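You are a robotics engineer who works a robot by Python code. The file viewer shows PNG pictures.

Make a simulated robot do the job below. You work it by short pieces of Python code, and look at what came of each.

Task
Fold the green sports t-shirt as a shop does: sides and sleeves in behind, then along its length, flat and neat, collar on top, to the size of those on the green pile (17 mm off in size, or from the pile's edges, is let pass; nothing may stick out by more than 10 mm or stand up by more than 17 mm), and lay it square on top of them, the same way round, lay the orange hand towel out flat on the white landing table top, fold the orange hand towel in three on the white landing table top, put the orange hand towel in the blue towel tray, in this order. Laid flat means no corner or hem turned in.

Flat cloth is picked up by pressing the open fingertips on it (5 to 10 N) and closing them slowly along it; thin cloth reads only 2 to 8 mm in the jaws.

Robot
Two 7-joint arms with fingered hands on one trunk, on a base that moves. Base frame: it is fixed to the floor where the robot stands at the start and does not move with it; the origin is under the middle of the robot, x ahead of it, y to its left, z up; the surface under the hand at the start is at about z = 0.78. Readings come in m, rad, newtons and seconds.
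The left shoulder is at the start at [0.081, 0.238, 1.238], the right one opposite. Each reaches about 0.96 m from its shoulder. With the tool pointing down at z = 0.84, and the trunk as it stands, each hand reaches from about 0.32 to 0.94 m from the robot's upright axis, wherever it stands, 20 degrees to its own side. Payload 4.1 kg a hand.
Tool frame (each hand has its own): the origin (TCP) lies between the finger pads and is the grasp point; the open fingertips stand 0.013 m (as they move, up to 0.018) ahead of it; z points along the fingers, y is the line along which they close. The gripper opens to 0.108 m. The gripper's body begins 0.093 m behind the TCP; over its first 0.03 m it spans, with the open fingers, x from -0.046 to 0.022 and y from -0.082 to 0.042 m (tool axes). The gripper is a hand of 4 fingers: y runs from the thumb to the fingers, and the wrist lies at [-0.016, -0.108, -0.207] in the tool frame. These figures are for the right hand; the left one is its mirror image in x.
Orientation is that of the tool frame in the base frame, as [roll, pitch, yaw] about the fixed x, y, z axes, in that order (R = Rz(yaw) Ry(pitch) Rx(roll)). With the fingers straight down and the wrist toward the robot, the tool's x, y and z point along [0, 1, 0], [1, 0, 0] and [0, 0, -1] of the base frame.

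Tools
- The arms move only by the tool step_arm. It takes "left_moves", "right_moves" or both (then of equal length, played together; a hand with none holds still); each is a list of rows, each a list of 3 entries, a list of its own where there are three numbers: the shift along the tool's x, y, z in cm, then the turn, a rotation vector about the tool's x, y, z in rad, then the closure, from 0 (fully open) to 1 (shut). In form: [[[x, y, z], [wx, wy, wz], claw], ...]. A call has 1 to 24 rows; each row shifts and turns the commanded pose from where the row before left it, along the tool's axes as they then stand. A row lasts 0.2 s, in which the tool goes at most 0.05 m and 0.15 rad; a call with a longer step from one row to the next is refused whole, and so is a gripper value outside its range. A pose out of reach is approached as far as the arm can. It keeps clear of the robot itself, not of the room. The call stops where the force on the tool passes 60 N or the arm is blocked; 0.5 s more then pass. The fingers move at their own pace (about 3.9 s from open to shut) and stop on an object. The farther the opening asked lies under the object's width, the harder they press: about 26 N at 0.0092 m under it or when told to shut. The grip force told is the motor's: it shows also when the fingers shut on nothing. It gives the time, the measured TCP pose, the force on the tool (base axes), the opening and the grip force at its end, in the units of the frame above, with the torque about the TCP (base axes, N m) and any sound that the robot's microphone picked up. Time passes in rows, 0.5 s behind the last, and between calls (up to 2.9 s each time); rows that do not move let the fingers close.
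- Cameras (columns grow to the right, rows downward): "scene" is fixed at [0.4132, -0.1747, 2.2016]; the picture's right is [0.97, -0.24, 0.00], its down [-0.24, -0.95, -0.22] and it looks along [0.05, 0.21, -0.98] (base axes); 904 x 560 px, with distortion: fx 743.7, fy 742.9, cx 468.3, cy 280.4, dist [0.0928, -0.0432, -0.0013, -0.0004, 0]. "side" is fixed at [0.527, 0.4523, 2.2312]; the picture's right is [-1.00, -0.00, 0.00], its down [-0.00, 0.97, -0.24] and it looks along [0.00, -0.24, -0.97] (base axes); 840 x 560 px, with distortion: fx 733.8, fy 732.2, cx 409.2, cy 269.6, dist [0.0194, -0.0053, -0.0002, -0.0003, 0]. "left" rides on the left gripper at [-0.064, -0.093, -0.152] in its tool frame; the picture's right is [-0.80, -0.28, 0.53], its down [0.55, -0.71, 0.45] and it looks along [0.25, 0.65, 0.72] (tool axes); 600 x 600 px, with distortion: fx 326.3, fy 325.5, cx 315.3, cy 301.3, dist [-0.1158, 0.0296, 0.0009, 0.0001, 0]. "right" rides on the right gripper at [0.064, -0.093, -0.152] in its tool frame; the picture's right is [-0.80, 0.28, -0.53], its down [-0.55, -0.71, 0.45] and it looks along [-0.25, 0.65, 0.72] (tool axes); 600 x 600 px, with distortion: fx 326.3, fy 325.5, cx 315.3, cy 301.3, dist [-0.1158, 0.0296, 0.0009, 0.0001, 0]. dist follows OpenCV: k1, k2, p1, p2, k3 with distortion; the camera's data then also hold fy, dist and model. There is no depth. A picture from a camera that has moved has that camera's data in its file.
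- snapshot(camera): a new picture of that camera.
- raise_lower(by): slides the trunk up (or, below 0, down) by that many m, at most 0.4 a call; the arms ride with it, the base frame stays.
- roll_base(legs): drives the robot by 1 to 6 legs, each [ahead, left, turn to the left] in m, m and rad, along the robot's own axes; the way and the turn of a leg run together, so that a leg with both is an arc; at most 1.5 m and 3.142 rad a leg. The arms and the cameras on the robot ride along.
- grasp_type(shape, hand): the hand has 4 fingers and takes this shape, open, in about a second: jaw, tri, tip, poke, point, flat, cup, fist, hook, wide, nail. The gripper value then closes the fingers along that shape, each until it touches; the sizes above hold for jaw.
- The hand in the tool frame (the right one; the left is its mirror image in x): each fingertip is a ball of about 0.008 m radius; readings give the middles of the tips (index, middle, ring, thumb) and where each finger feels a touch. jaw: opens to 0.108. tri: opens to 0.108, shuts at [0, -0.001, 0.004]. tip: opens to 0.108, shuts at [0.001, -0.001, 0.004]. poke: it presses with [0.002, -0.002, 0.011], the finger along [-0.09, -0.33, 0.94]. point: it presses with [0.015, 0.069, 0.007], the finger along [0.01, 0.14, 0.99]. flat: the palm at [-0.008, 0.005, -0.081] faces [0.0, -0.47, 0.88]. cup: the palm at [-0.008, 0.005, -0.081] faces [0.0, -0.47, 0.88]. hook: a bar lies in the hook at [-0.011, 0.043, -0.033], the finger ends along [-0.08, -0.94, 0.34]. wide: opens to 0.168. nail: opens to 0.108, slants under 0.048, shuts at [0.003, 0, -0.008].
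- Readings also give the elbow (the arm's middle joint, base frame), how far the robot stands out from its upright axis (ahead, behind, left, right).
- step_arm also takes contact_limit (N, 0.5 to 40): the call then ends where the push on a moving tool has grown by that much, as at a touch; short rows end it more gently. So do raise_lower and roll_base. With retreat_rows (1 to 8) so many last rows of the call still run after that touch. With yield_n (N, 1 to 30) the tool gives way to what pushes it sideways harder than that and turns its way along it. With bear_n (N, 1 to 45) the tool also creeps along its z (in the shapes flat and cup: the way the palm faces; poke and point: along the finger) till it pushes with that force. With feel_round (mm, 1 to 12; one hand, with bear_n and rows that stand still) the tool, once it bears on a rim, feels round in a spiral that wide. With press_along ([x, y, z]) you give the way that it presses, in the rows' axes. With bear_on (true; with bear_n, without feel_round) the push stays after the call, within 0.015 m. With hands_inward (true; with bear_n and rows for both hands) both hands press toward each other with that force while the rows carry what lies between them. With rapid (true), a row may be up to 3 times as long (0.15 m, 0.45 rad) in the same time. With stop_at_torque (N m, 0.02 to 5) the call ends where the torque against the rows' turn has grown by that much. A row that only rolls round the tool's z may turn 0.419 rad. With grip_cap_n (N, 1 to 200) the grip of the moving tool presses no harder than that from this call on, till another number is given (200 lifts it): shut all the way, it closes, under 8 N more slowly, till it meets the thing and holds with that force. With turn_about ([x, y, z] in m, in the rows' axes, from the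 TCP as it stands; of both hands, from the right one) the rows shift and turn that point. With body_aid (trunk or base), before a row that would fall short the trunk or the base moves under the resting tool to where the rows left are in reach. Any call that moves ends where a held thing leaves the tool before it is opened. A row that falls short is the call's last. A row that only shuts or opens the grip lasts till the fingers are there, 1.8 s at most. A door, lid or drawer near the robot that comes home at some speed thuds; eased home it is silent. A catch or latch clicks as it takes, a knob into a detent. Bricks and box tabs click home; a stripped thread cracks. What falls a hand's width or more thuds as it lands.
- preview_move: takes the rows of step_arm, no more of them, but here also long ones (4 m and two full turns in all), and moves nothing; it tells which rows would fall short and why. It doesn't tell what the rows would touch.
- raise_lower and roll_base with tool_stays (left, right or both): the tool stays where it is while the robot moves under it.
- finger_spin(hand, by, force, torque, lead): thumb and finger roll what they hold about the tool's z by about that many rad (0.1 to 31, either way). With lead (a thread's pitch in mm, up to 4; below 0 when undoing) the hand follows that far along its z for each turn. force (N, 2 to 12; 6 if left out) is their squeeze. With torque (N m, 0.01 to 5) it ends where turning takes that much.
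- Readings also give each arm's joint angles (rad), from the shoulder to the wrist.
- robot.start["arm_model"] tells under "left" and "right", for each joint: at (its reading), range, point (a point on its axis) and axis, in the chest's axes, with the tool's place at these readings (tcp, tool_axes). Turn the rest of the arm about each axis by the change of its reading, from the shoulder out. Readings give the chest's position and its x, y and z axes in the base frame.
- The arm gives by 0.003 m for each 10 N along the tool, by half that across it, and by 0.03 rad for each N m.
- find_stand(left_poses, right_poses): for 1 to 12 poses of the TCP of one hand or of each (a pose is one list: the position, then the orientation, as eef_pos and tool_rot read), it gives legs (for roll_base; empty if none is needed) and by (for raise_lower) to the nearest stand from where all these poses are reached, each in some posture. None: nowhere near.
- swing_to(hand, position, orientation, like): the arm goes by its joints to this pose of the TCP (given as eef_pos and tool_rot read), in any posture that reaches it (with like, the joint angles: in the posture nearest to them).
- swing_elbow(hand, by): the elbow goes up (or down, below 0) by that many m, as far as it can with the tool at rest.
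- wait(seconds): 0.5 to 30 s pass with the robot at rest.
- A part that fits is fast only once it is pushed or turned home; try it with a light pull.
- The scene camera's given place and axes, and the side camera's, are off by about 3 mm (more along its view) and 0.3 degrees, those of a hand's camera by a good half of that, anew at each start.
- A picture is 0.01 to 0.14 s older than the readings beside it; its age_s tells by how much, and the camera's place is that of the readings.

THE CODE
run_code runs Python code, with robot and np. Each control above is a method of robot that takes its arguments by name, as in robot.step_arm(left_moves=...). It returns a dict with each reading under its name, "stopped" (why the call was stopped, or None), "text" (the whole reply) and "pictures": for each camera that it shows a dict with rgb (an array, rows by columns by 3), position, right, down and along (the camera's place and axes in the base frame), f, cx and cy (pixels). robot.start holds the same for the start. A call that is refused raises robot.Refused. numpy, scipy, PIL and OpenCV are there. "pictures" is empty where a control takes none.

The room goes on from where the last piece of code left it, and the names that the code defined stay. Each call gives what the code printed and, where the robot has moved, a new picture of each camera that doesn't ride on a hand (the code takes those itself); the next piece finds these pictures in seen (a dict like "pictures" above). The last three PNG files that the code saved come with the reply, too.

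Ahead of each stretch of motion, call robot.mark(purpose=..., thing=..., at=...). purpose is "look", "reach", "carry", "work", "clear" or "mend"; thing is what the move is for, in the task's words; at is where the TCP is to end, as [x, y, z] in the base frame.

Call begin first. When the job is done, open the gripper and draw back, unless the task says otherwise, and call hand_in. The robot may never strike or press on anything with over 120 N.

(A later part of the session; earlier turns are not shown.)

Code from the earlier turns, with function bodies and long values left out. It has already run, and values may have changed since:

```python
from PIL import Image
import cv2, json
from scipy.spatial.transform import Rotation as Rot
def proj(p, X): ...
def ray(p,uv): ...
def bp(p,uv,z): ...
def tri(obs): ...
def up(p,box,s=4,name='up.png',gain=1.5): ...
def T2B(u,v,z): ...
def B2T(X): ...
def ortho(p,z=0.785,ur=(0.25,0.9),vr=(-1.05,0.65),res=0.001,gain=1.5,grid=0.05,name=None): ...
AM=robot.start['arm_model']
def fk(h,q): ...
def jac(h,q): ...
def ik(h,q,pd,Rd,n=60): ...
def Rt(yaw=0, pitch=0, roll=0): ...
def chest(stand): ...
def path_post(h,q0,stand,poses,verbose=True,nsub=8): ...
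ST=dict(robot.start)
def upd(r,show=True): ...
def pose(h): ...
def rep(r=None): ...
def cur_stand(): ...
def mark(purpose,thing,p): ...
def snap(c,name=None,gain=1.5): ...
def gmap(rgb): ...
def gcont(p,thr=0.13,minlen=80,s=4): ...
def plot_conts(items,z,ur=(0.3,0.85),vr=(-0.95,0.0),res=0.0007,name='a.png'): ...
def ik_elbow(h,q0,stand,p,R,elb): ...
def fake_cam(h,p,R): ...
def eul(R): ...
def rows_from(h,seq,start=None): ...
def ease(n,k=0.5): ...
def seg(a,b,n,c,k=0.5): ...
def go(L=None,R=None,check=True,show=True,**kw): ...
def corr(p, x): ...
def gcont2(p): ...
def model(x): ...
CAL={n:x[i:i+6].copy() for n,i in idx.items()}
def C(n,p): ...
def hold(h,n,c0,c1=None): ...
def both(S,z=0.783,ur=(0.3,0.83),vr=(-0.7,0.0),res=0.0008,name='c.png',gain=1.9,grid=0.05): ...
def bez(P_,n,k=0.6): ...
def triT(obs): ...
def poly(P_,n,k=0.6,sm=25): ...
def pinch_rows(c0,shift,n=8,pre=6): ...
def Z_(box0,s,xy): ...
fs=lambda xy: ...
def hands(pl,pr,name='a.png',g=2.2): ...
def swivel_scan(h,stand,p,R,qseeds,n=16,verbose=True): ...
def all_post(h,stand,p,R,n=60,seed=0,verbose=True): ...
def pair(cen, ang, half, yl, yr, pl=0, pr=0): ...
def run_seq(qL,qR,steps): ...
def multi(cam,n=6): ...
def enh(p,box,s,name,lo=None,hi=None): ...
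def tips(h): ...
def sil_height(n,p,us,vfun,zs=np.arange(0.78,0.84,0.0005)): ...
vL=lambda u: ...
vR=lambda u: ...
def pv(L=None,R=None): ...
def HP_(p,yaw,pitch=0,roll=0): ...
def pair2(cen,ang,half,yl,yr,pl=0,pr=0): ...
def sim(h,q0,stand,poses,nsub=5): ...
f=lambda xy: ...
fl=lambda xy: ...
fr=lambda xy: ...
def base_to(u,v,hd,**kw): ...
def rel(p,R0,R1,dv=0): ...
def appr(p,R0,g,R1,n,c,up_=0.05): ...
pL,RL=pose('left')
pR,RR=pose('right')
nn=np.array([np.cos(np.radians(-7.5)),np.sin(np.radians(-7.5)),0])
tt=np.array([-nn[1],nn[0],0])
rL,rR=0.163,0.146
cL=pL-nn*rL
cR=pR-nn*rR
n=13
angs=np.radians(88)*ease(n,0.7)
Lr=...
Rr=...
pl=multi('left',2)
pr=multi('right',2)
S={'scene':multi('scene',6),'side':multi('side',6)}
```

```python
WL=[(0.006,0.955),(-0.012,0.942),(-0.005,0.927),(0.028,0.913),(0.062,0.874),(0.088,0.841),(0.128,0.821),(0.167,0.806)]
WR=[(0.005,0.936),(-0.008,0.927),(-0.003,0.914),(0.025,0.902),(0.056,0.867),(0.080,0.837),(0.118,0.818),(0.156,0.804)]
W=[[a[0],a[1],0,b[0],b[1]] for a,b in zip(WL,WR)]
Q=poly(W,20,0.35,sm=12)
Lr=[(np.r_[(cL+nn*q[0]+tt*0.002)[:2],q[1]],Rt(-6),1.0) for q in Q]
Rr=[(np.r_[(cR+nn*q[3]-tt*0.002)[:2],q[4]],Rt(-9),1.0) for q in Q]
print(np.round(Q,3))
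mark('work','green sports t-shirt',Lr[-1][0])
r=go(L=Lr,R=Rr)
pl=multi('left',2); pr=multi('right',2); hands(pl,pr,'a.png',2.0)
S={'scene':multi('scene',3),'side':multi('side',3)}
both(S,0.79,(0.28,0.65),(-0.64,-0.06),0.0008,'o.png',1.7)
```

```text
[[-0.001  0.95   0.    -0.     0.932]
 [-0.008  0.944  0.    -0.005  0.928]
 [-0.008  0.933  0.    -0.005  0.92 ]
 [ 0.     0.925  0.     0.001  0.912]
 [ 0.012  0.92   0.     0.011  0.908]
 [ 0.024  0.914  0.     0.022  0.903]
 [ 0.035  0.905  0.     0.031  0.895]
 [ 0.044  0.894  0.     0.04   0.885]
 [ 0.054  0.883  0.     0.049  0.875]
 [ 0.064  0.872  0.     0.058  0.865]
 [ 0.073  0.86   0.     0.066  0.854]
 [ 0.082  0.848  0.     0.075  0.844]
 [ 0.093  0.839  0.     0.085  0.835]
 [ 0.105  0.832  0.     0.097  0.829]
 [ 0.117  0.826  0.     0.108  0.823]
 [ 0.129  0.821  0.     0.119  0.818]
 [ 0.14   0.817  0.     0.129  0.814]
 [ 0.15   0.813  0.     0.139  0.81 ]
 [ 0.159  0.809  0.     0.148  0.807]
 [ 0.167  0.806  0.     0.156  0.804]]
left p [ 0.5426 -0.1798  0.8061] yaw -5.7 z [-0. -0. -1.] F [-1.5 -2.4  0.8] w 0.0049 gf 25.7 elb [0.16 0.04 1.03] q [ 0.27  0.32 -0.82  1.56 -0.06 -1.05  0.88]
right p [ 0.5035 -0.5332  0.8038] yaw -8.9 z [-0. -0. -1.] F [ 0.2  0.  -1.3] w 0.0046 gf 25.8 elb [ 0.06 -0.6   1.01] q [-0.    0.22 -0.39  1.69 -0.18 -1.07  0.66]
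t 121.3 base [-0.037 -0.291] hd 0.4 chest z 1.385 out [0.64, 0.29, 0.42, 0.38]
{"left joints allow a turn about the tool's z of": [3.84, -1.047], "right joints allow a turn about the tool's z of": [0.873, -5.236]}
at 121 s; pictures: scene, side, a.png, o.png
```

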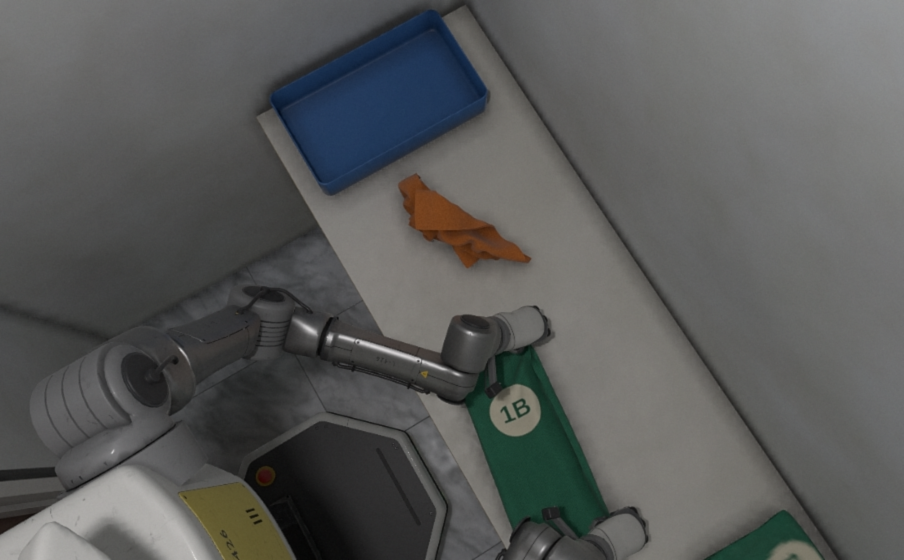

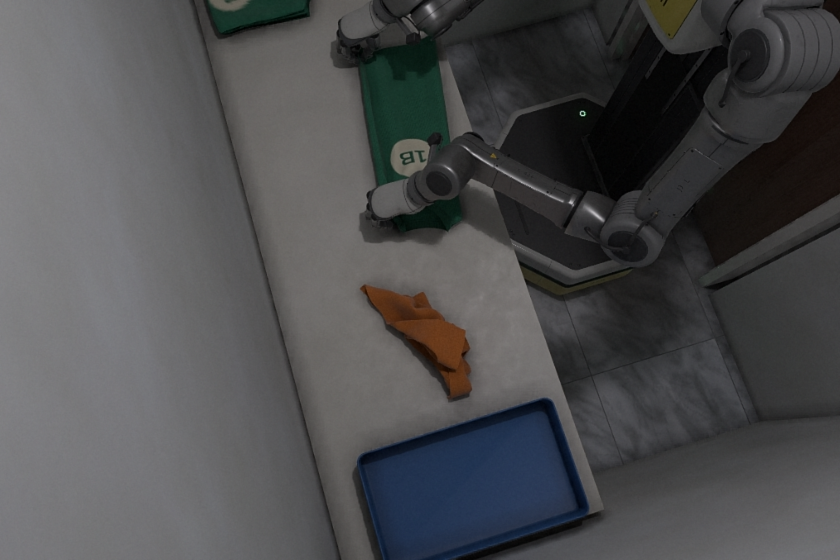

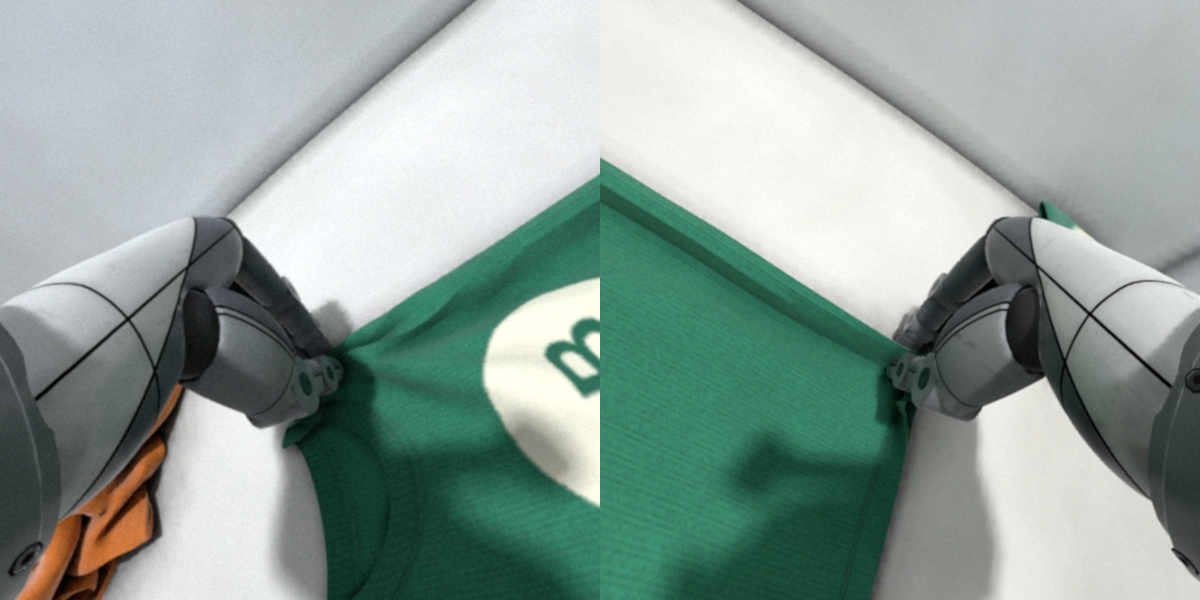

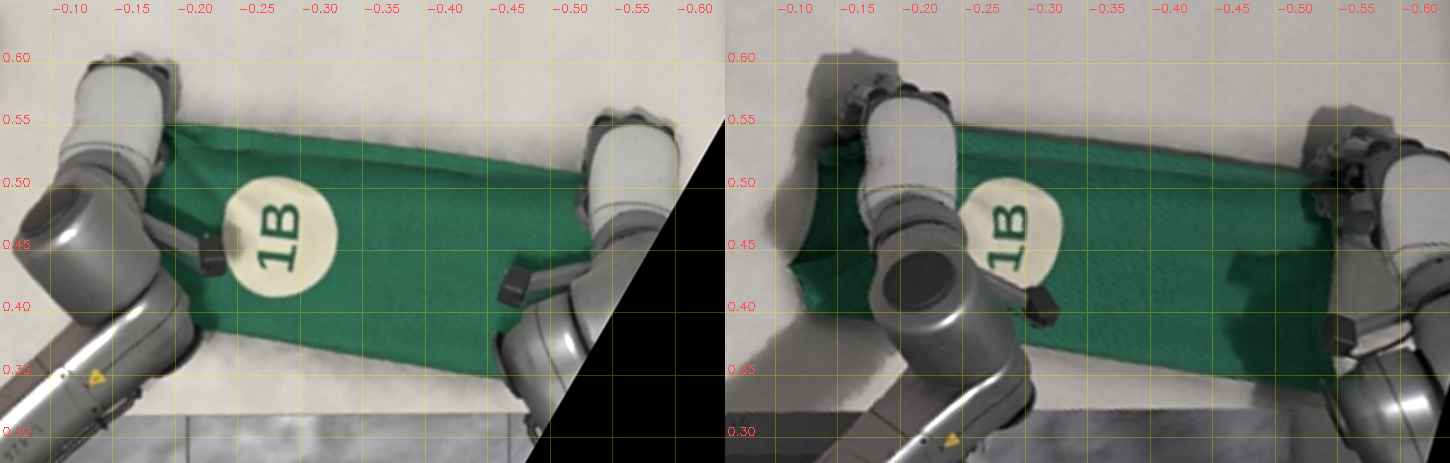

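```python
print({h:np.round(AM[h]['range'],2).tolist() for h in AM})
qL0=np.array(ST['left_joint angles']); qR0=np.array(ST['right_joint angles'])
cen=np.array([0.452,-0.347,0.80])
for st_ in [(-0.037,-0.291,0,1.235),(-0.04,-0.15,-25,1.235),(-0.04,-0.05,-35,1.235),(-0.02,0.05,-45,1.235),(0.0,0.05,-55,1.235),(-0.04,-0.05,-35,1.30),(0.0,0.05,-55,1.30)]:
    print('stand',st_)
    for yl,yr in [(-110,-70),(-105,-85),(-100,-96)]:
        l,r_=pair2(cen,-6,0.072,yl,yr)
        # start from the present pose relative to the new stand
        out=[]
        for h,q0,tg in(('left',qL0,l),('right',qR0,r_)):
            q,em,el,wr,mg=sim(h,q0,st_,[(tg[0]+np.array([0,0,0.06]),tg[1]),tg],nsub=12)
            c_,Rc=chest(st_); pts=fk(h,q)[2]@Rc.T+c_
            out.append(f"{h} e {em:.3f} q {np.round(q,2)} elb {np.round(pts[3],2)} wr {np.round(pts[5],2)}")
        print('  ',yl,yr,*out,sep='\n     ')
```

```text
{'left': [[-1.15, 2.97], [-0.4, 2.57], [-2.57, 2.57], [0.03, 2.51], [-2.86, 2.86], [-2.01, 2.01], [-3.0, 3.0]], 'right': [[-1.15, 2.97], [-0.4, 2.57], [-2.57, 2.57], [0.03, 2.51], [-2.86, 2.86], [-2.01, 2.01], [-3.0, 3.0]]}
stand (-0.037, -0.291, 0, 1.235)
  
     -110
     -70
     left e 0.000 q [ 1.01  0.43 -1.18  1.55  1.54 -1.05 -0.81] elb [0.39 0.02 1.06] wr [ 0.58 -0.26  1.01]
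     right e 0.051 q [-0.05 -0.37 -0.68  1.74 -1.03 -1.97  1.52] elb [ 0.05 -0.38  0.88] wr [ 0.33 -0.25  1.01]
  
     -105
     -85
     left e 0.000 q [ 0.98  0.45 -1.17  1.59  1.47 -1.02 -0.7 ] elb [0.38 0.03 1.05] wr [ 0.57 -0.25  1.01]
     right e 0.086 q [-0.08 -0.36 -0.64  1.72 -1.03 -1.96  1.74] elb [ 0.04 -0.38  0.88] wr [ 0.33 -0.25  0.98]
  
     -100
     -96
     left e 0.000 q [ 0.95  0.46 -1.16  1.63  1.38 -1.   -0.58] elb [0.37 0.04 1.05] wr [ 0.56 -0.25  1.01]
     right e 0.123 q [-0.11 -0.37 -0.61  1.71 -1.01 -1.94  1.9 ] elb [ 0.03 -0.38  0.88] wr [ 0.33 -0.26  0.97]
stand (-0.04, -0.15, -25, 1.235)
  
     -110
     -70
     left e 0.000 q [ 0.84  0.67 -1.06  1.72  1.34 -0.95 -0.48] elb [0.47 0.07 1.05] wr [ 0.58 -0.26  1.01]
     right e 0.022 q [ 0.04 -0.34 -0.74  1.68 -0.9  -1.81  1.28] elb [ 0.02 -0.28  0.88] wr [ 0.33 -0.24  1.01]
  
     -105
     -85
     left e 0.000 q [ 0.8   0.67 -1.04  1.75  1.24 -0.95 -0.36] elb [0.47 0.07 1.04] wr [ 0.57 -0.25  1.01]
     right e 0.051 q [ 0.12 -0.37 -0.71  1.59 -0.9  -1.97  1.52] elb [ 0.05 -0.28  0.89] wr [ 0.35 -0.23  1.01]
  
     -100
     -96
     left e 0.000 q [ 0.77  0.66 -1.02  1.77  1.14 -0.95 -0.24] elb [0.46 0.08 1.03] wr [ 0.56 -0.25  1.01]
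     right e 0.084 q [ 0.11 -0.37 -0.69  1.56 -0.9  -1.97  1.68] elb [ 0.05 -0.28  0.88] wr [ 0.36 -0.24  0.99]
stand (-0.04, -0.05, -35, 1.235)
  
     -110
     -70
     left e 0.000 q [ 0.82  0.66 -1.    1.64  1.26 -0.94 -0.38] elb [0.5  0.07 1.04] wr [ 0.58 -0.26  1.01]
     right e 0.000 q [ 0.16 -0.29 -0.68  1.65 -0.76 -1.73  1.15] elb [ 0.02 -0.23  0.88] wr [ 0.33 -0.24  1.01]
  
     -105
     -85
     left e 0.000 q [ 0.78  0.65 -0.98  1.67  1.16 -0.94 -0.26] elb [0.49 0.08 1.03] wr [ 0.57 -0.25  1.01]
     right e 0.023 q [ 0.19 -0.36 -0.62  1.54 -0.85 -1.83  1.35] elb [ 0.04 -0.21  0.89] wr [ 0.35 -0.23  1.01]
  
     -100
     -96
     left e 0.000 q [ 0.75  0.64 -0.96  1.7   1.06 -0.95 -0.14] elb [0.49 0.08 1.02] wr [ 0.56 -0.25  1.01]
     right e 0.052 q [ 0.26 -0.37 -0.61  1.47 -0.83 -1.94  1.54] elb [ 0.06 -0.22  0.9 ] wr [ 0.38 -0.23  1.01]
stand (-0.02, 0.05, -45, 1.235)
  
     -110
     -70
     left e 0.000 q [ 0.8   0.65 -0.95  1.57  1.18 -0.93 -0.27] elb [0.53 0.08 1.04] wr [ 0.58 -0.26  1.01]
     right e 0.000 q [ 0.25 -0.27 -0.6   1.59 -0.65 -1.62  1.  ] elb [ 0.03 -0.16  0.88] wr [ 0.33 -0.24  1.01]
  
     -105
     -85
     left e 0.000 q [ 0.76  0.64 -0.92  1.6   1.08 -0.94 -0.15] elb [0.52 0.09 1.03] wr [ 0.57 -0.25  1.01]
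     right e 0.000 q [ 0.3  -0.32 -0.58  1.49 -0.73 -1.73  1.24] elb [ 0.05 -0.16  0.89] wr [ 0.35 -0.23  1.01]
  
     -100
     -96
     left e 0.000 q [ 0.73  0.62 -0.9   1.62  0.97 -0.96 -0.03] elb [0.52 0.09 1.02] wr [ 0.56 -0.25  1.01]
     right e 0.000 q [ 0.36 -0.33 -0.57  1.41 -0.74 -1.84  1.43] elb [ 0.07 -0.16  0.9 ] wr [ 0.38 -0.23  1.01]
stand (0.0, 0.05, -55, 1.235)
  
     -110
     -70
     left e 0.000 q [ 0.62  0.85 -0.86  1.78  1.09 -0.9  -0.11] elb [0.57 0.08 1.04] wr [ 0.58 -0.26  1.01]
     right e 0.000 q [ 0.29 -0.29 -0.76  1.53 -0.59 -1.61  1.03] elb [ 0.02 -0.17  0.89] wr [ 0.33 -0.24  1.01]
  
     -105
     -85
     left e 0.000 q [ 0.58  0.83 -0.83  1.8   0.99 -0.92  0.  ] elb [0.57 0.09 1.03] wr [ 0.57 -0.25  1.01]
     right e 0.000 q [ 0.34 -0.33 -0.76  1.42 -0.64 -1.74  1.28] elb [ 0.04 -0.17  0.9 ] wr [ 0.35 -0.23  1.01]
  
     -100
     -96
     left e 0.000 q [ 0.55  0.81 -0.8   1.82  0.89 -0.95  0.11] elb [0.56 0.09 1.01] wr [ 0.56 -0.25  1.01]
     right e 0.023 q [ 0.38 -0.37 -0.74  1.34 -0.66 -1.82  1.46] elb [ 0.06 -0.17  0.91] wr [ 0.38 -0.23  1.01]
stand (-0.04, -0.05, -35, 1.3)
  
     -110
     -70
     left e 0.000 q [ 0.81  0.61 -1.11  1.5   1.29 -0.81 -0.46] elb [0.49 0.06 1.09] wr [ 0.58 -0.26  1.01]
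     right e 0.000 q [ 0.07 -0.32 -0.62  1.51 -0.83 -1.53  1.2 ] elb [ 0.   -0.2   0.94] wr [ 0.33 -0.24  1.01]
  
     -105
     -85
     left e 0.000 q [ 0.77  0.61 -1.09  1.53  1.18 -0.8  -0.33] elb [0.48 0.07 1.08] wr [ 0.57 -0.25  1.01]
     right e 0.000 q [ 0.16 -0.32 -0.64  1.42 -0.81 -1.71  1.48] elb [ 0.03 -0.22  0.95] wr [ 0.35 -0.23  1.01]
  
     -100
     -96
     left e 0.000 q [ 0.74  0.6  -1.06  1.56  1.06 -0.81 -0.2 ] elb [0.48 0.08 1.07] wr [ 0.56 -0.25  1.01]
     right e 0.000 q [ 0.23 -0.33 -0.64  1.34 -0.77 -1.83  1.68] elb [ 0.05 -0.23  0.95] wr [ 0.38 -0.23  1.01]
stand (0.0, 0.05, -55, 1.3)
  
     -110
     -70
     left e 0.000 q [ 0.62  0.81 -0.98  1.65  1.08 -0.75 -0.16] elb [0.56 0.07 1.09] wr [ 0.58 -0.26  1.01]
     right e 0.000 q [ 0.2  -0.33 -0.7   1.38 -0.67 -1.41  1.06] elb [ 0.02 -0.14  0.95] wr [ 0.33 -0.24  1.01]
  
     -105
     -85
     left e 0.000 q [ 0.58  0.79 -0.94  1.67  0.96 -0.77 -0.04] elb [0.55 0.08 1.08] wr [ 0.57 -0.25  1.01]
     right e 0.000 q [ 0.29 -0.32 -0.75  1.28 -0.66 -1.58  1.37] elb [ 0.03 -0.16  0.96] wr [ 0.35 -0.23  1.01]
  
     -100
     -96
     left e 0.000 q [ 0.54  0.77 -0.9   1.68  0.85 -0.8   0.08] elb [0.55 0.09 1.06] wr [ 0.56 -0.25  1.01]
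     right e 0.000 q [ 0.36 -0.33 -0.78  1.2  -0.62 -1.7   1.58] elb [ 0.05 -0.17  0.97] wr [ 0.38 -0.23  1.01]
at 121 s; pictures: none, as the robot has not moved
```

```python
print(np.round(Rt(0,0,10)@np.array([0,0,-0.2]),3),'roll +10: where the wrist goes (u,v,z)')
def cam_pos(h,p,R): return p+R@np.array([0.064 if h=='right' else -0.064,-0.093,-0.152])
def duo(cen,ang,half,yl,yr,rl,rr,pl=0,pr=0):
    # ang: heading of the fingers for a hand square to the fold; rl, rr outward tilts
    d=np.array([-np.sin(np.radians(ang)),np.cos(np.radians(ang)),0]); cen=np.array(cen,float)
    return (cen+half*d,Rt(ang+yl,pl,SG*rl)),(cen-half*d,Rt(ang+yr,pr,-SG*rr))
SG=1 if (Rt(0,0,10)@np.array([0,0,-0.2]))[1]>0 else -1
print(SG)
for st_ in [(-0.037,-0.291,0,1.385),(-0.037,-0.291,-25,1.385),(-0.04,-0.2,-25,1.385),(-0.04,-0.12,-25,1.385),(-0.04,-0.12,-35,1.385),(-0.04,-0.05,-35,1.385)]:
    print('stand',st_)
    for yl,yr,rl,rr in [(-5,5,6,6),(0,12,4,8),(0,20,0,8)]:
        l,r_=duo(cen,-96,0.072,yl,yr,rl,rr)
        out=[]
        for h,q0,tg in(('left',qL0,l),('right',qR0,r_)):
            q,em,el,wr,mg=sim(h,q0,st_,[(tg[0]+np.array([0,0,0.06]),tg[1]),tg],nsub=12)
            c_,Rc=chest(st_); pts=fk(h,q)[2]@Rc.T+c_
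            out.append(f"{h} e {em:.3f} q {np.round(q,2)} elb {np.round(pts[3],2)} wr {np.round(pts[5],2)}")
        print('  ',yl,yr,rl,rr,'cam gap %.3f'%np.linalg.norm(cam_pos('left',*l)-cam_pos('right',*r_)),*out,sep=' | ')
```

```text
[ 0.    -0.035  0.197] roll +10: where the wrist goes (u,v,z)
-1
stand (-0.037, -0.291, 0, 1.385)
   | -5 | 5 | 6 | 6 | cam gap 0.065 | left e 0.000 q [ 0.91  0.23 -1.27  1.08  1.62 -0.91 -1.  ] elb [ 0.36 -0.04  1.16] wr [ 0.58 -0.26  1.  ] | right e 0.000 q [-0.05 -0.35 -0.58  1.32 -0.9  -1.79  2.19] elb [ 0.05 -0.38  1.03] wr [ 0.34 -0.23  1.  ]
   | 0 | 12 | 4 | 8 | cam gap 0.069 | left e 0.000 q [ 0.89  0.28 -1.3   1.19  1.52 -0.81 -0.84] elb [ 0.36 -0.02  1.15] wr [ 0.57 -0.25  1.01] | right e 0.000 q [-0.1  -0.32 -0.62  1.37 -0.94 -1.71  2.12] elb [ 0.03 -0.39  1.02] wr [ 0.32 -0.24  1.  ]
   | 0 | 20 | 0 | 8 | cam gap 0.073 | left e 0.000 q [ 0.89  0.32 -1.37  1.27  1.45 -0.71 -0.77] elb [ 0.36 -0.01  1.16] wr [ 0.55 -0.25  1.01] | right e 0.000 q [-0.16 -0.33 -0.6   1.41 -1.01 -1.58  1.97] elb [ 0.01 -0.39  1.02] wr [ 0.31 -0.25  1.  ]
stand (-0.037, -0.291, -25, 1.385)
   | -5 | 5 | 6 | 6 | cam gap 0.065 | left e 0.000 q [ 0.67  0.82 -1.24  1.58  1.52 -0.65 -0.69] elb [0.44 0.01 1.18] wr [ 0.58 -0.26  1.  ] | right e 0.025 q [ 0.21 -0.37 -1.13  1.03 -0.48 -1.85  2.36] elb [ 0.07 -0.42  1.04] wr [ 0.34 -0.23  1.  ]
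   | 0 | 12 | 4 | 8 | cam gap 0.069 | left e 0.000 q [ 0.63  0.84 -1.25  1.64  1.34 -0.57 -0.5 ] elb [0.44 0.02 1.18] wr [ 0.57 -0.25  1.01] | right e 0.000 q [ 0.12 -0.35 -1.09  1.09 -0.65 -1.74  2.23] elb [ 0.05 -0.42  1.04] wr [ 0.32 -0.24  1.  ]
   | 0 | 20 | 0 | 8 | cam gap 0.073 | left e 0.000 q [ 0.63  0.86 -1.3   1.68  1.17 -0.51 -0.38] elb [0.44 0.03 1.18] wr [ 0.55 -0.25  1.01] | right e 0.000 q [ 0.03 -0.35 -1.04  1.13 -0.79 -1.62  2.05] elb [ 0.02 -0.41  1.03] wr [ 0.31 -0.25  1.  ]
stand (-0.04, -0.2, -25, 1.385)
   | -5 | 5 | 6 | 6 | cam gap 0.065 | left e 0.000 q [ 0.73  0.62 -1.21  1.43  1.44 -0.7  -0.62] elb [0.45 0.02 1.16] wr [ 0.58 -0.26  1.  ] | right e 0.000 q [ 0.06 -0.34 -0.8   1.18 -0.81 -1.68  2.06] elb [ 0.03 -0.33  1.03] wr [ 0.34 -0.23  1.  ]
   | 0 | 12 | 4 | 8 | cam gap 0.069 | left e 0.000 q [ 0.7   0.64 -1.23  1.49  1.27 -0.64 -0.42] elb [0.44 0.03 1.15] wr [ 0.57 -0.25  1.01] | right e 0.000 q [-0.03 -0.35 -0.77  1.23 -0.92 -1.55  1.94] elb [ 0.   -0.32  1.03] wr [ 0.32 -0.24  1.  ]
   | 0 | 20 | 0 | 8 | cam gap 0.073 | left e 0.000 q [ 0.69  0.66 -1.27  1.54  1.12 -0.59 -0.32] elb [0.44 0.04 1.15] wr [ 0.55 -0.25  1.01] | right e 0.000 q [-0.06 -0.31 -0.78  1.29 -0.92 -1.47  1.81] elb [-0.01 -0.32  1.02] wr [ 0.31 -0.25  1.  ]
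stand (-0.04, -0.12, -25, 1.385)
   | -5 | 5 | 6 | 6 | cam gap 0.065 | left e 0.000 q [ 0.8   0.43 -1.19  1.23  1.43 -0.74 -0.62] elb [0.44 0.02 1.15] wr [ 0.58 -0.26  1.  ] | right e 0.000 q [ 0.02 -0.31 -0.61  1.29 -0.89 -1.57  1.88] elb [ 0.01 -0.26  1.02] wr [ 0.34 -0.23  1.  ]
   | 0 | 12 | 4 | 8 | cam gap 0.069 | left e 0.000 q [ 0.77  0.45 -1.21  1.31  1.26 -0.68 -0.42] elb [0.44 0.04 1.14] wr [ 0.57 -0.25  1.01] | right e 0.000 q [-0.05 -0.32 -0.58  1.34 -0.96 -1.43  1.76] elb [-0.01 -0.25  1.02] wr [ 0.32 -0.24  1.  ]
   | 0 | 20 | 0 | 8 | cam gap 0.073 | left e 0.000 q [ 0.76  0.47 -1.25  1.36  1.12 -0.63 -0.32] elb [0.44 0.05 1.14] wr [ 0.55 -0.25  1.01] | right e 0.000 q [-0.1  -0.32 -0.57  1.39 -0.96 -1.32  1.61] elb [-0.02 -0.24  1.02] wr [ 0.31 -0.25  1.  ]
stand (-0.04, -0.12, -35, 1.385)
   | -5 | 5 | 6 | 6 | cam gap 0.065 | left e 0.000 q [ 0.69  0.66 -1.16  1.43  1.36 -0.66 -0.47] elb [0.47 0.03 1.15] wr [ 0.58 -0.26  1.  ] | right e 0.000 q [ 0.09 -0.35 -0.76  1.15 -0.83 -1.56  1.91] elb [ 0.01 -0.26  1.03] wr [ 0.34 -0.23  1.  ]
   | 0 | 12 | 4 | 8 | cam gap 0.069 | left e 0.000 q [ 0.65  0.67 -1.16  1.48  1.16 -0.62 -0.27] elb [0.47 0.05 1.15] wr [ 0.57 -0.25  1.01] | right e 0.000 q [ 0.04 -0.32 -0.77  1.22 -0.86 -1.45  1.8 ] elb [-0.01 -0.26  1.02] wr [ 0.32 -0.24  1.  ]
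   | 0 | 20 | 0 | 8 | cam gap 0.073 | left e 0.000 q [ 0.63  0.68 -1.18  1.52  1.   -0.59 -0.17] elb [0.46 0.05 1.14] wr [ 0.55 -0.25  1.01] | right e 0.000 q [-0.02 -0.32 -0.73  1.27 -0.9  -1.34  1.64] elb [-0.02 -0.25  1.02] wr [ 0.31 -0.25  1.  ]
stand (-0.04, -0.05, -35, 1.385)
   | -5 | 5 | 6 | 6 | cam gap 0.065 | left e 0.000 q [ 0.77  0.49 -1.14  1.23  1.37 -0.7  -0.51] elb [0.46 0.03 1.15] wr [ 0.58 -0.26  1.  ] | right e 0.000 q [ 0.1  -0.33 -0.57  1.2  -0.88 -1.45  1.76] elb [ 0.01 -0.21  1.03] wr [ 0.34 -0.23  1.  ]
   | 0 | 12 | 4 | 8 | cam gap 0.069 | left e 0.000 q [ 0.73  0.51 -1.15  1.3   1.18 -0.65 -0.3 ] elb [0.46 0.05 1.14] wr [ 0.57 -0.25  1.01] | right e 0.000 q [ 0.03 -0.33 -0.55  1.27 -0.92 -1.32  1.63] elb [-0.01 -0.19  1.03] wr [ 0.32 -0.24  1.  ]
   | 0 | 20 | 0 | 8 | cam gap 0.073 | left e 0.000 q [ 0.71  0.52 -1.18  1.34  1.03 -0.62 -0.2 ] elb [0.46 0.06 1.14] wr [ 0.55 -0.25  1.01] | right e 0.000 q [-0.01 -0.33 -0.53  1.32 -0.91 -1.23  1.48] elb [-0.02 -0.19  1.02] wr [ 0.31 -0.25  1.  ]
at 121 s; pictures: none, as the robot has not moved
```

```python
pL,RL=pose('left'); pR,RR=pose('right')
def rel2(p,R0,R1,d,push=0.048,back=(0,0,0),up_=0.085,c1=0.52):
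    rows=[]
    du=np.array([0.002,0.005,0.010,0.016,0.023,0.030,0.037,0.043,0.047,0.048,0.048,0.048,0.048])*push/0.048
    dz=np.r_[0,0.001,0.002,0.003,0.004,0.004,0.005,0.007,0.013,np.array([0.026,0.045,0.066,0.082])*up_/0.082]
    cs=np.minimum(1,1-(1-np.array([0.94,0.89,0.84,0.79,0.74,0.69,0.64,0.59,0.54,0.52,0.52,0.52,0.52])))
    cs[9:]=np.maximum(c1,0.54-0.05*np.arange(1,5))
    rv=Rot.from_matrix(R0.T@R1).as_rotvec()
    ss=[0,0,0,0,0,0,0,0.03,0.1,0.25,0.5,0.8,1]; bb=[0]*9+[0.05,0.25,0.6,1]
    for a,b,c,s,k in zip(du,dz,cs,ss,bb):
        rows.append((p+np.array(d)*a+np.array([0,0,b])+np.array(back)*k,R0@Rot.from_rotvec(rv*s).as_matrix(),c))
    return rows
Lr=rel2(pL,RL,Rt(-28),nn,0.048,(0,-0.01,0),0.10,0.45); Rr=rel2(pR,RR,Rt(-25),nn,0.046,(-0.025,0.01,0),0.10,0.45)
mark('clear','green sports t-shirt',Lr[-1][0])
r=go(L=Lr,R=Rr)
pl=multi('left',2); pr=multi('right',2); hands(pl,pr,'a.png',2.0)
S={'scene':multi('scene',3),'side':multi('side',3)}
both(S,0.79,(0.28,0.65),(-0.64,-0.06),0.0008,'o.png',1.7)
```

```text
left p [ 0.5896 -0.1957  0.9063] yaw -28.3 z [ 0.  0. -1.] F [-2.2 -1.1 -0.8] w 0.0563 gf 0.0 elb [0.24 0.09 1.09] q [ 0.5   0.49 -0.85  1.72  0.38 -1.08  0.53]
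right p [ 0.5236 -0.5291  0.9047] yaw -24.9 z [ 0.  0. -1.] F [ 0.   0.  -1.1] w 0.056 gf 0.0 elb [ 0.11 -0.6   1.01] q [ 0.12  0.23 -0.42  1.87 -0.26 -1.47  0.91]
t 124.4 base [-0.037 -0.291] hd 0.4 chest z 1.3851 out [0.7, 0.29, 0.46, 0.38]
{"left joints allow a turn about the tool's z of": [3.491, -2.094], "right joints allow a turn about the tool's z of": [1.222, -4.712]}
at 124 s; pictures: scene, side, a.png, o.png
```

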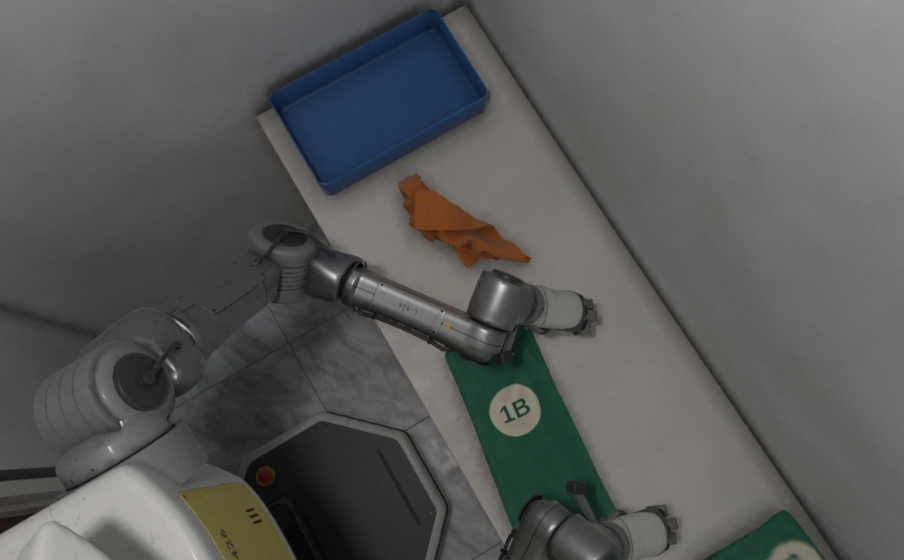

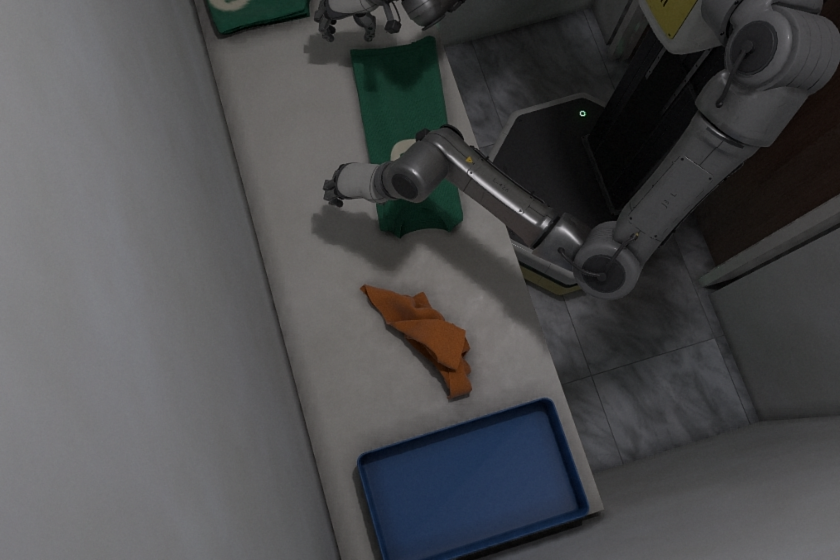

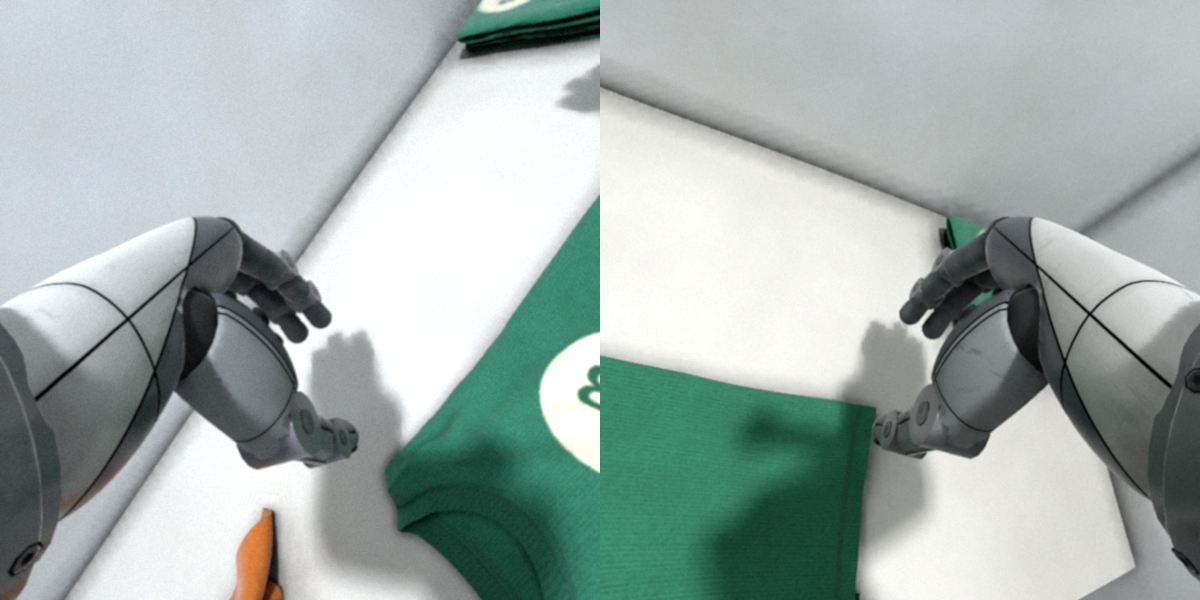

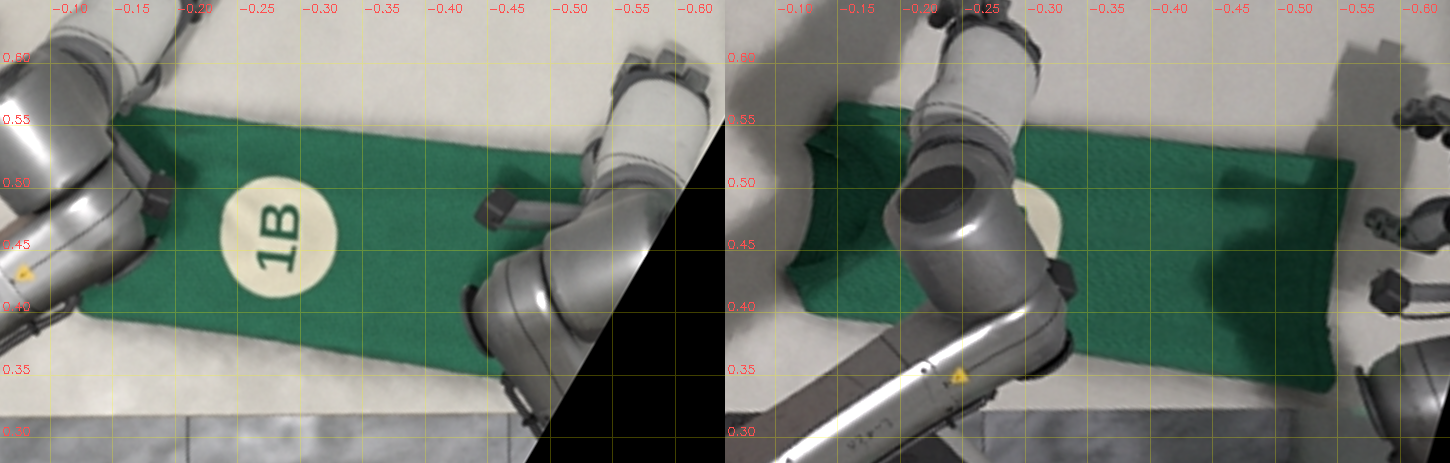

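```python
S={'scene':multi('scene',6),'side':multi('side',6)}
def gmask(n,p,z,ur,vr,res=0.0005):
    im=ortho(C(n,p) if n in CAL else p,z=z,ur=ur,vr=vr,res=res,gain=1.0,grid=0).astype(float)
    im=cv2.GaussianBlur(im,(0,0),1.0)
    return (im[...,1]-im[...,0])/(im[...,1]+im[...,0]+5),im
ur=(0.30,0.62); vr=(-0.62,-0.08); res=0.0005
for n_ in('scene','side'):
    gm,im=gmask(n_,S[n_],0.787,ur,vr)
    print(n_)
    for v in np.arange(-0.13,-0.57,-0.03):
        c=int(round((vr[1]-v)/res)); k=np.where(gm[:,c]>0.14)[0]
        if len(k): print('  v %.2f  u %.4f %.4f  w %.4f'%(v,ur[1]-k.max()*res,ur[1]-k.min()*res,(k.max()-k.min())*res))
    for u in np.arange(0.35,0.57,0.02):
        r_=int(round((ur[1]-u)/res)); k=np.where(gm[r_]>0.14)[0]
        if len(k): print('  u %.2f  v %.4f %.4f'%(u,vr[1]-k.min()*res,vr[1]-k.max()*res))
Image.fromarray(np.vstack([ortho(C(n_,S[n_]),z=0.787,ur=ur,vr=vr,res=0.0005,gain=2.2) for n_ in('scene','side')])).save('c.png')
```

```text
scene
  v -0.13  u 0.3990 0.4210  w 0.0220
  v -0.16  u 0.3945 0.5580  w 0.1635
  v -0.19  u 0.3915 0.5630  w 0.1715
  v -0.22  u 0.3870 0.5580  w 0.1710
  v -0.25  u 0.3830 0.5545  w 0.1715
  v -0.28  u 0.3785 0.5500  w 0.1715
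  v -0.31  u 0.3730 0.5475  w 0.1745
  v -0.34  u 0.3675 0.5445  w 0.1770
  v -0.37  u 0.3630 0.5415  w 0.1785
  v -0.40  u 0.3580 0.5380  w 0.1800
  v -0.43  u 0.3525 0.5345  w 0.1820
  v -0.46  u 0.3490 0.5310  w 0.1820
  v -0.49  u 0.4540 0.5285  w 0.0745
  v -0.52  u 0.4875 0.5265  w 0.0390
  u 0.35  v -0.4470 -0.4630
  u 0.37  v -0.3265 -0.4450
  u 0.39  v -0.1970 -0.4325
  u 0.41  v -0.1240 -0.4290
  u 0.43  v -0.1590 -0.4520
  u 0.45  v -0.1820 -0.4785
  u 0.47  v -0.1755 -0.4845
  u 0.49  v -0.1970 -0.5235
  u 0.51  v -0.1925 -0.5250
  u 0.53  v -0.1675 -0.4730
  u 0.55  v -0.1500 -0.2820
side
  v -0.13  u 0.4000 0.5405  w 0.1405
  v -0.16  u 0.3955 0.5685  w 0.1730
  v -0.19  u 0.3920 0.5640  w 0.1720
  v -0.22  u 0.4080 0.4180  w 0.0100
  v -0.31  u 0.5025 0.5480  w 0.0455
  v -0.34  u 0.3695 0.5455  w 0.1760
  v -0.37  u 0.3635 0.5420  w 0.1785
  v -0.40  u 0.3585 0.5390  w 0.1805
  v -0.43  u 0.3540 0.5350  w 0.1810
  v -0.46  u 0.3495 0.5315  w 0.1820
  v -0.49  u 0.3445 0.5290  w 0.1845
  v -0.52  u 0.3395 0.5265  w 0.1870
  v -0.55  u 0.3505 0.5230  w 0.1725
  u 0.35  v -0.4530 -0.5495
  u 0.37  v -0.3390 -0.5455
  u 0.39  v -0.3335 -0.5420
  u 0.41  v -0.1220 -0.5435
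  u 0.43  v -0.1105 -0.5465
  u 0.45  v -0.1210 -0.5490
  u 0.47  v -0.1280 -0.5535
  u 0.49  v -0.1315 -0.5580
  u 0.51  v -0.1320 -0.5640
  u 0.53  v -0.1280 -0.4810
  u 0.55  v -0.1430 -0.2040
at 124 s; pictures: c.png
```

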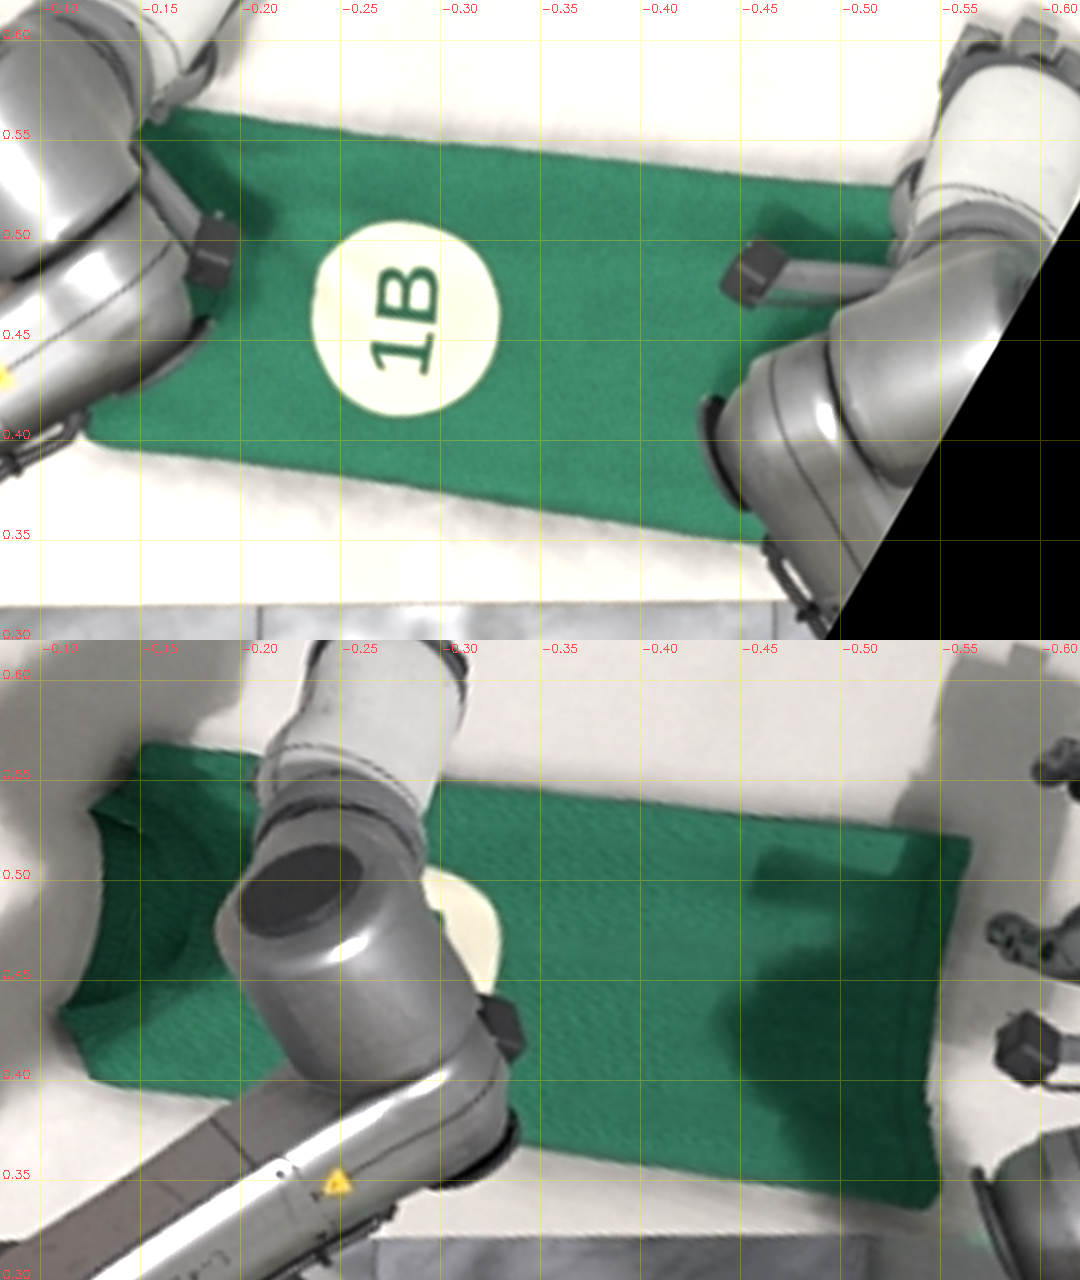

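```python
cen=np.array([0.4555,-0.3435,0.812]); ANG=-97.7
pL,RL=pose('left'); pR,RR=pose('right')
def appr2(p,R0,g,R1,n,c,up_=0.05,lead=1.2):
    pts=bez([p,p*0.35+g*0.65+np.array([0,0,0.65*(p[2]-g[2])]),g+np.array([0,0,up_]),g],n,0.7)
    rv=Rot.from_matrix(R0.T@R1).as_rotvec(); s=np.minimum(1,ease(n,0.4)*lead)
    return [(q,R0@Rot.from_rotvec(rv*a).as_matrix(),c) for q,a in zip(pts,s)]
for prm in [(-3,8,5,7),(0,12,4,8),(0,18,3,8)]:
    l,r_=duo(cen,ANG,0.0685,*prm)
    print(prm,np.round(l[0],3),np.round(r_[0],3),'gap %.3f'%np.linalg.norm(cam_pos('left',*l)-cam_pos('right',*r_)))
    Lr=appr2(pL,RL,l[0],l[1],14,0.45,lead=1.1); Rr=appr2(pR,RR,r_[0],r_[1],14,0.45,lead=1.1)
    print(pv([(a,b) for a,b,c in Lr],[(a,b) for a,b,c in Rr]))
```

```text
(-3, 8, 5, 7) [ 0.523 -0.353  0.812] [ 0.388 -0.334  0.812] gap 0.060
right hand would fall short: row 11, 12 (row 11: the arm would meet the robot's body; short by 0.004 m and 0.017 rad; the last pose is in reach with the trunk moved by -0.15 m; with body_aid the robot looks for a place from which the rows are in reach)
(0, 12, 4, 8) [ 0.523 -0.353  0.812] [ 0.388 -0.334  0.812] gap 0.062
every row is in reach
(0, 18, 3, 8) [ 0.523 -0.353  0.812] [ 0.388 -0.334  0.812] gap 0.070
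every row is in reach
at 124 s; pictures: scene, side
```

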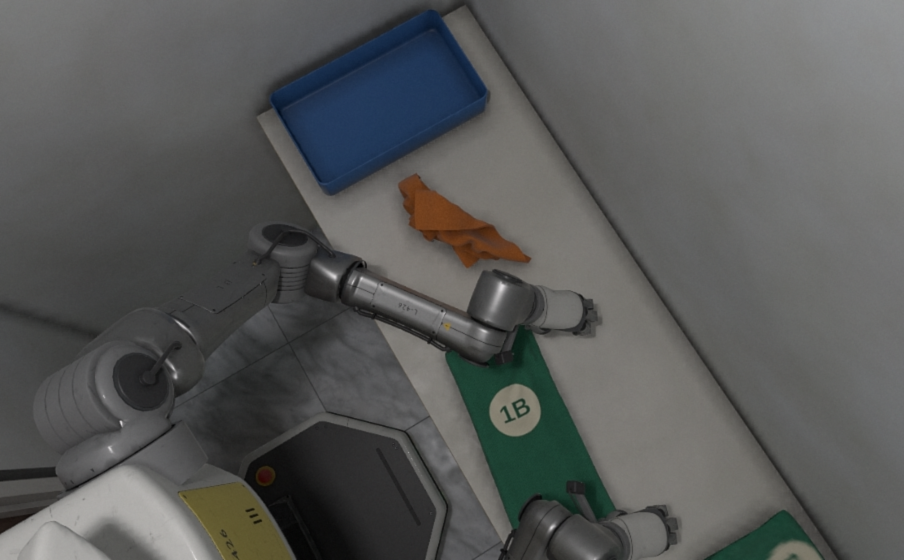

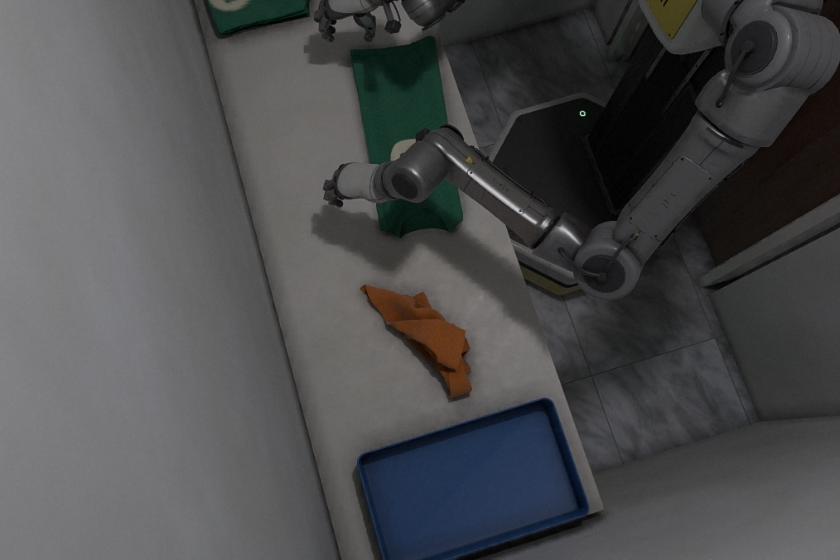

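```python
ax=np.array([np.cos(np.radians(ANG)),np.sin(np.radians(ANG)),0])
for prm in [(0,12,4,8),(0,15,4,9),(0,18,3,8)]:
  for sh in (0.028,0.0):
    l,r_=duo(cen,ANG,0.0685,*prm)
    Lr=[(a,b) for a,b,c in appr2(pL,RL,l[0],l[1],7,0.45,lead=1.1)]; Rr=[(a,b) for a,b,c in appr2(pR,RR,r_[0],r_[1],7,0.45,lead=1.1)]
    c0=cen-ax*sh; c0[2]=0.797
    for dz,da,dv in [(0,0,0),(0.04,0,0),(0.08,3,0),(0.12,8,0),(0.16,16,-0.005),(0.2,28,-0.01),(0.235,45,-0.03),(0.25,70,-0.06),(0.25,97.7,-0.1)]:
        l,r_=duo(c0+np.array([0,dv,dz]),ANG+da,0.0685,*prm); Lr.append(l); Rr.append(r_)
    print(prm,sh,pv(Lr,Rr))
```

```text
(0, 12, 4, 8) 0.028 right hand would fall short: row 9, 10, 11, 12, 13 (row 9: the arm would meet the robot's body; short by 0.028 m and 0.0 rad; another posture of the arm reaches the last pose; with body_aid the robot looks for a place from which the rows are in reach)
(0, 12, 4, 8) 0.0 right hand would fall short: row 9, 10, 11, 12, 13 (row 9: the arm would meet the robot's body; short by 0.004 m and 0.0 rad; another posture of the arm reaches the last pose; with body_aid the robot looks for a place from which the rows are in reach)
(0, 15, 4, 9) 0.028 right hand would fall short: row 9, 10, 11, 12, 13 (row 9: the arm would meet the robot's body; short by 0.009 m and 0.0 rad; another posture of the arm reaches the last pose; with body_aid the robot looks for a place from which the rows are in reach)
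(0, 15, 4, 9) 0.0 right hand would fall short: row 10, 11, 12 (row 10: the arm would meet the robot's body; short by 0.009 m and 0.017 rad; another posture of the arm reaches the last pose; with body_aid the robot looks for a place from which the rows are in reach)
(0, 18, 3, 8) 0.028 right hand would fall short: row 10, 11, 12, 13 (row 10: the arm would meet the robot's body; short by 0.038 m and 0.052 rad; another posture of the arm reaches the last pose; with body_aid the robot looks for a place from which the rows are in reach)
(0, 18, 3, 8) 0.0 right hand would fall short: row 11 (row 11: the arm would meet the robot's body; short by 0.023 m and 0.052 rad; another posture of the arm reaches the last pose; with body_aid the robot looks for a place from which the rows are in reach)
at 124 s; pictures: scene, side
```

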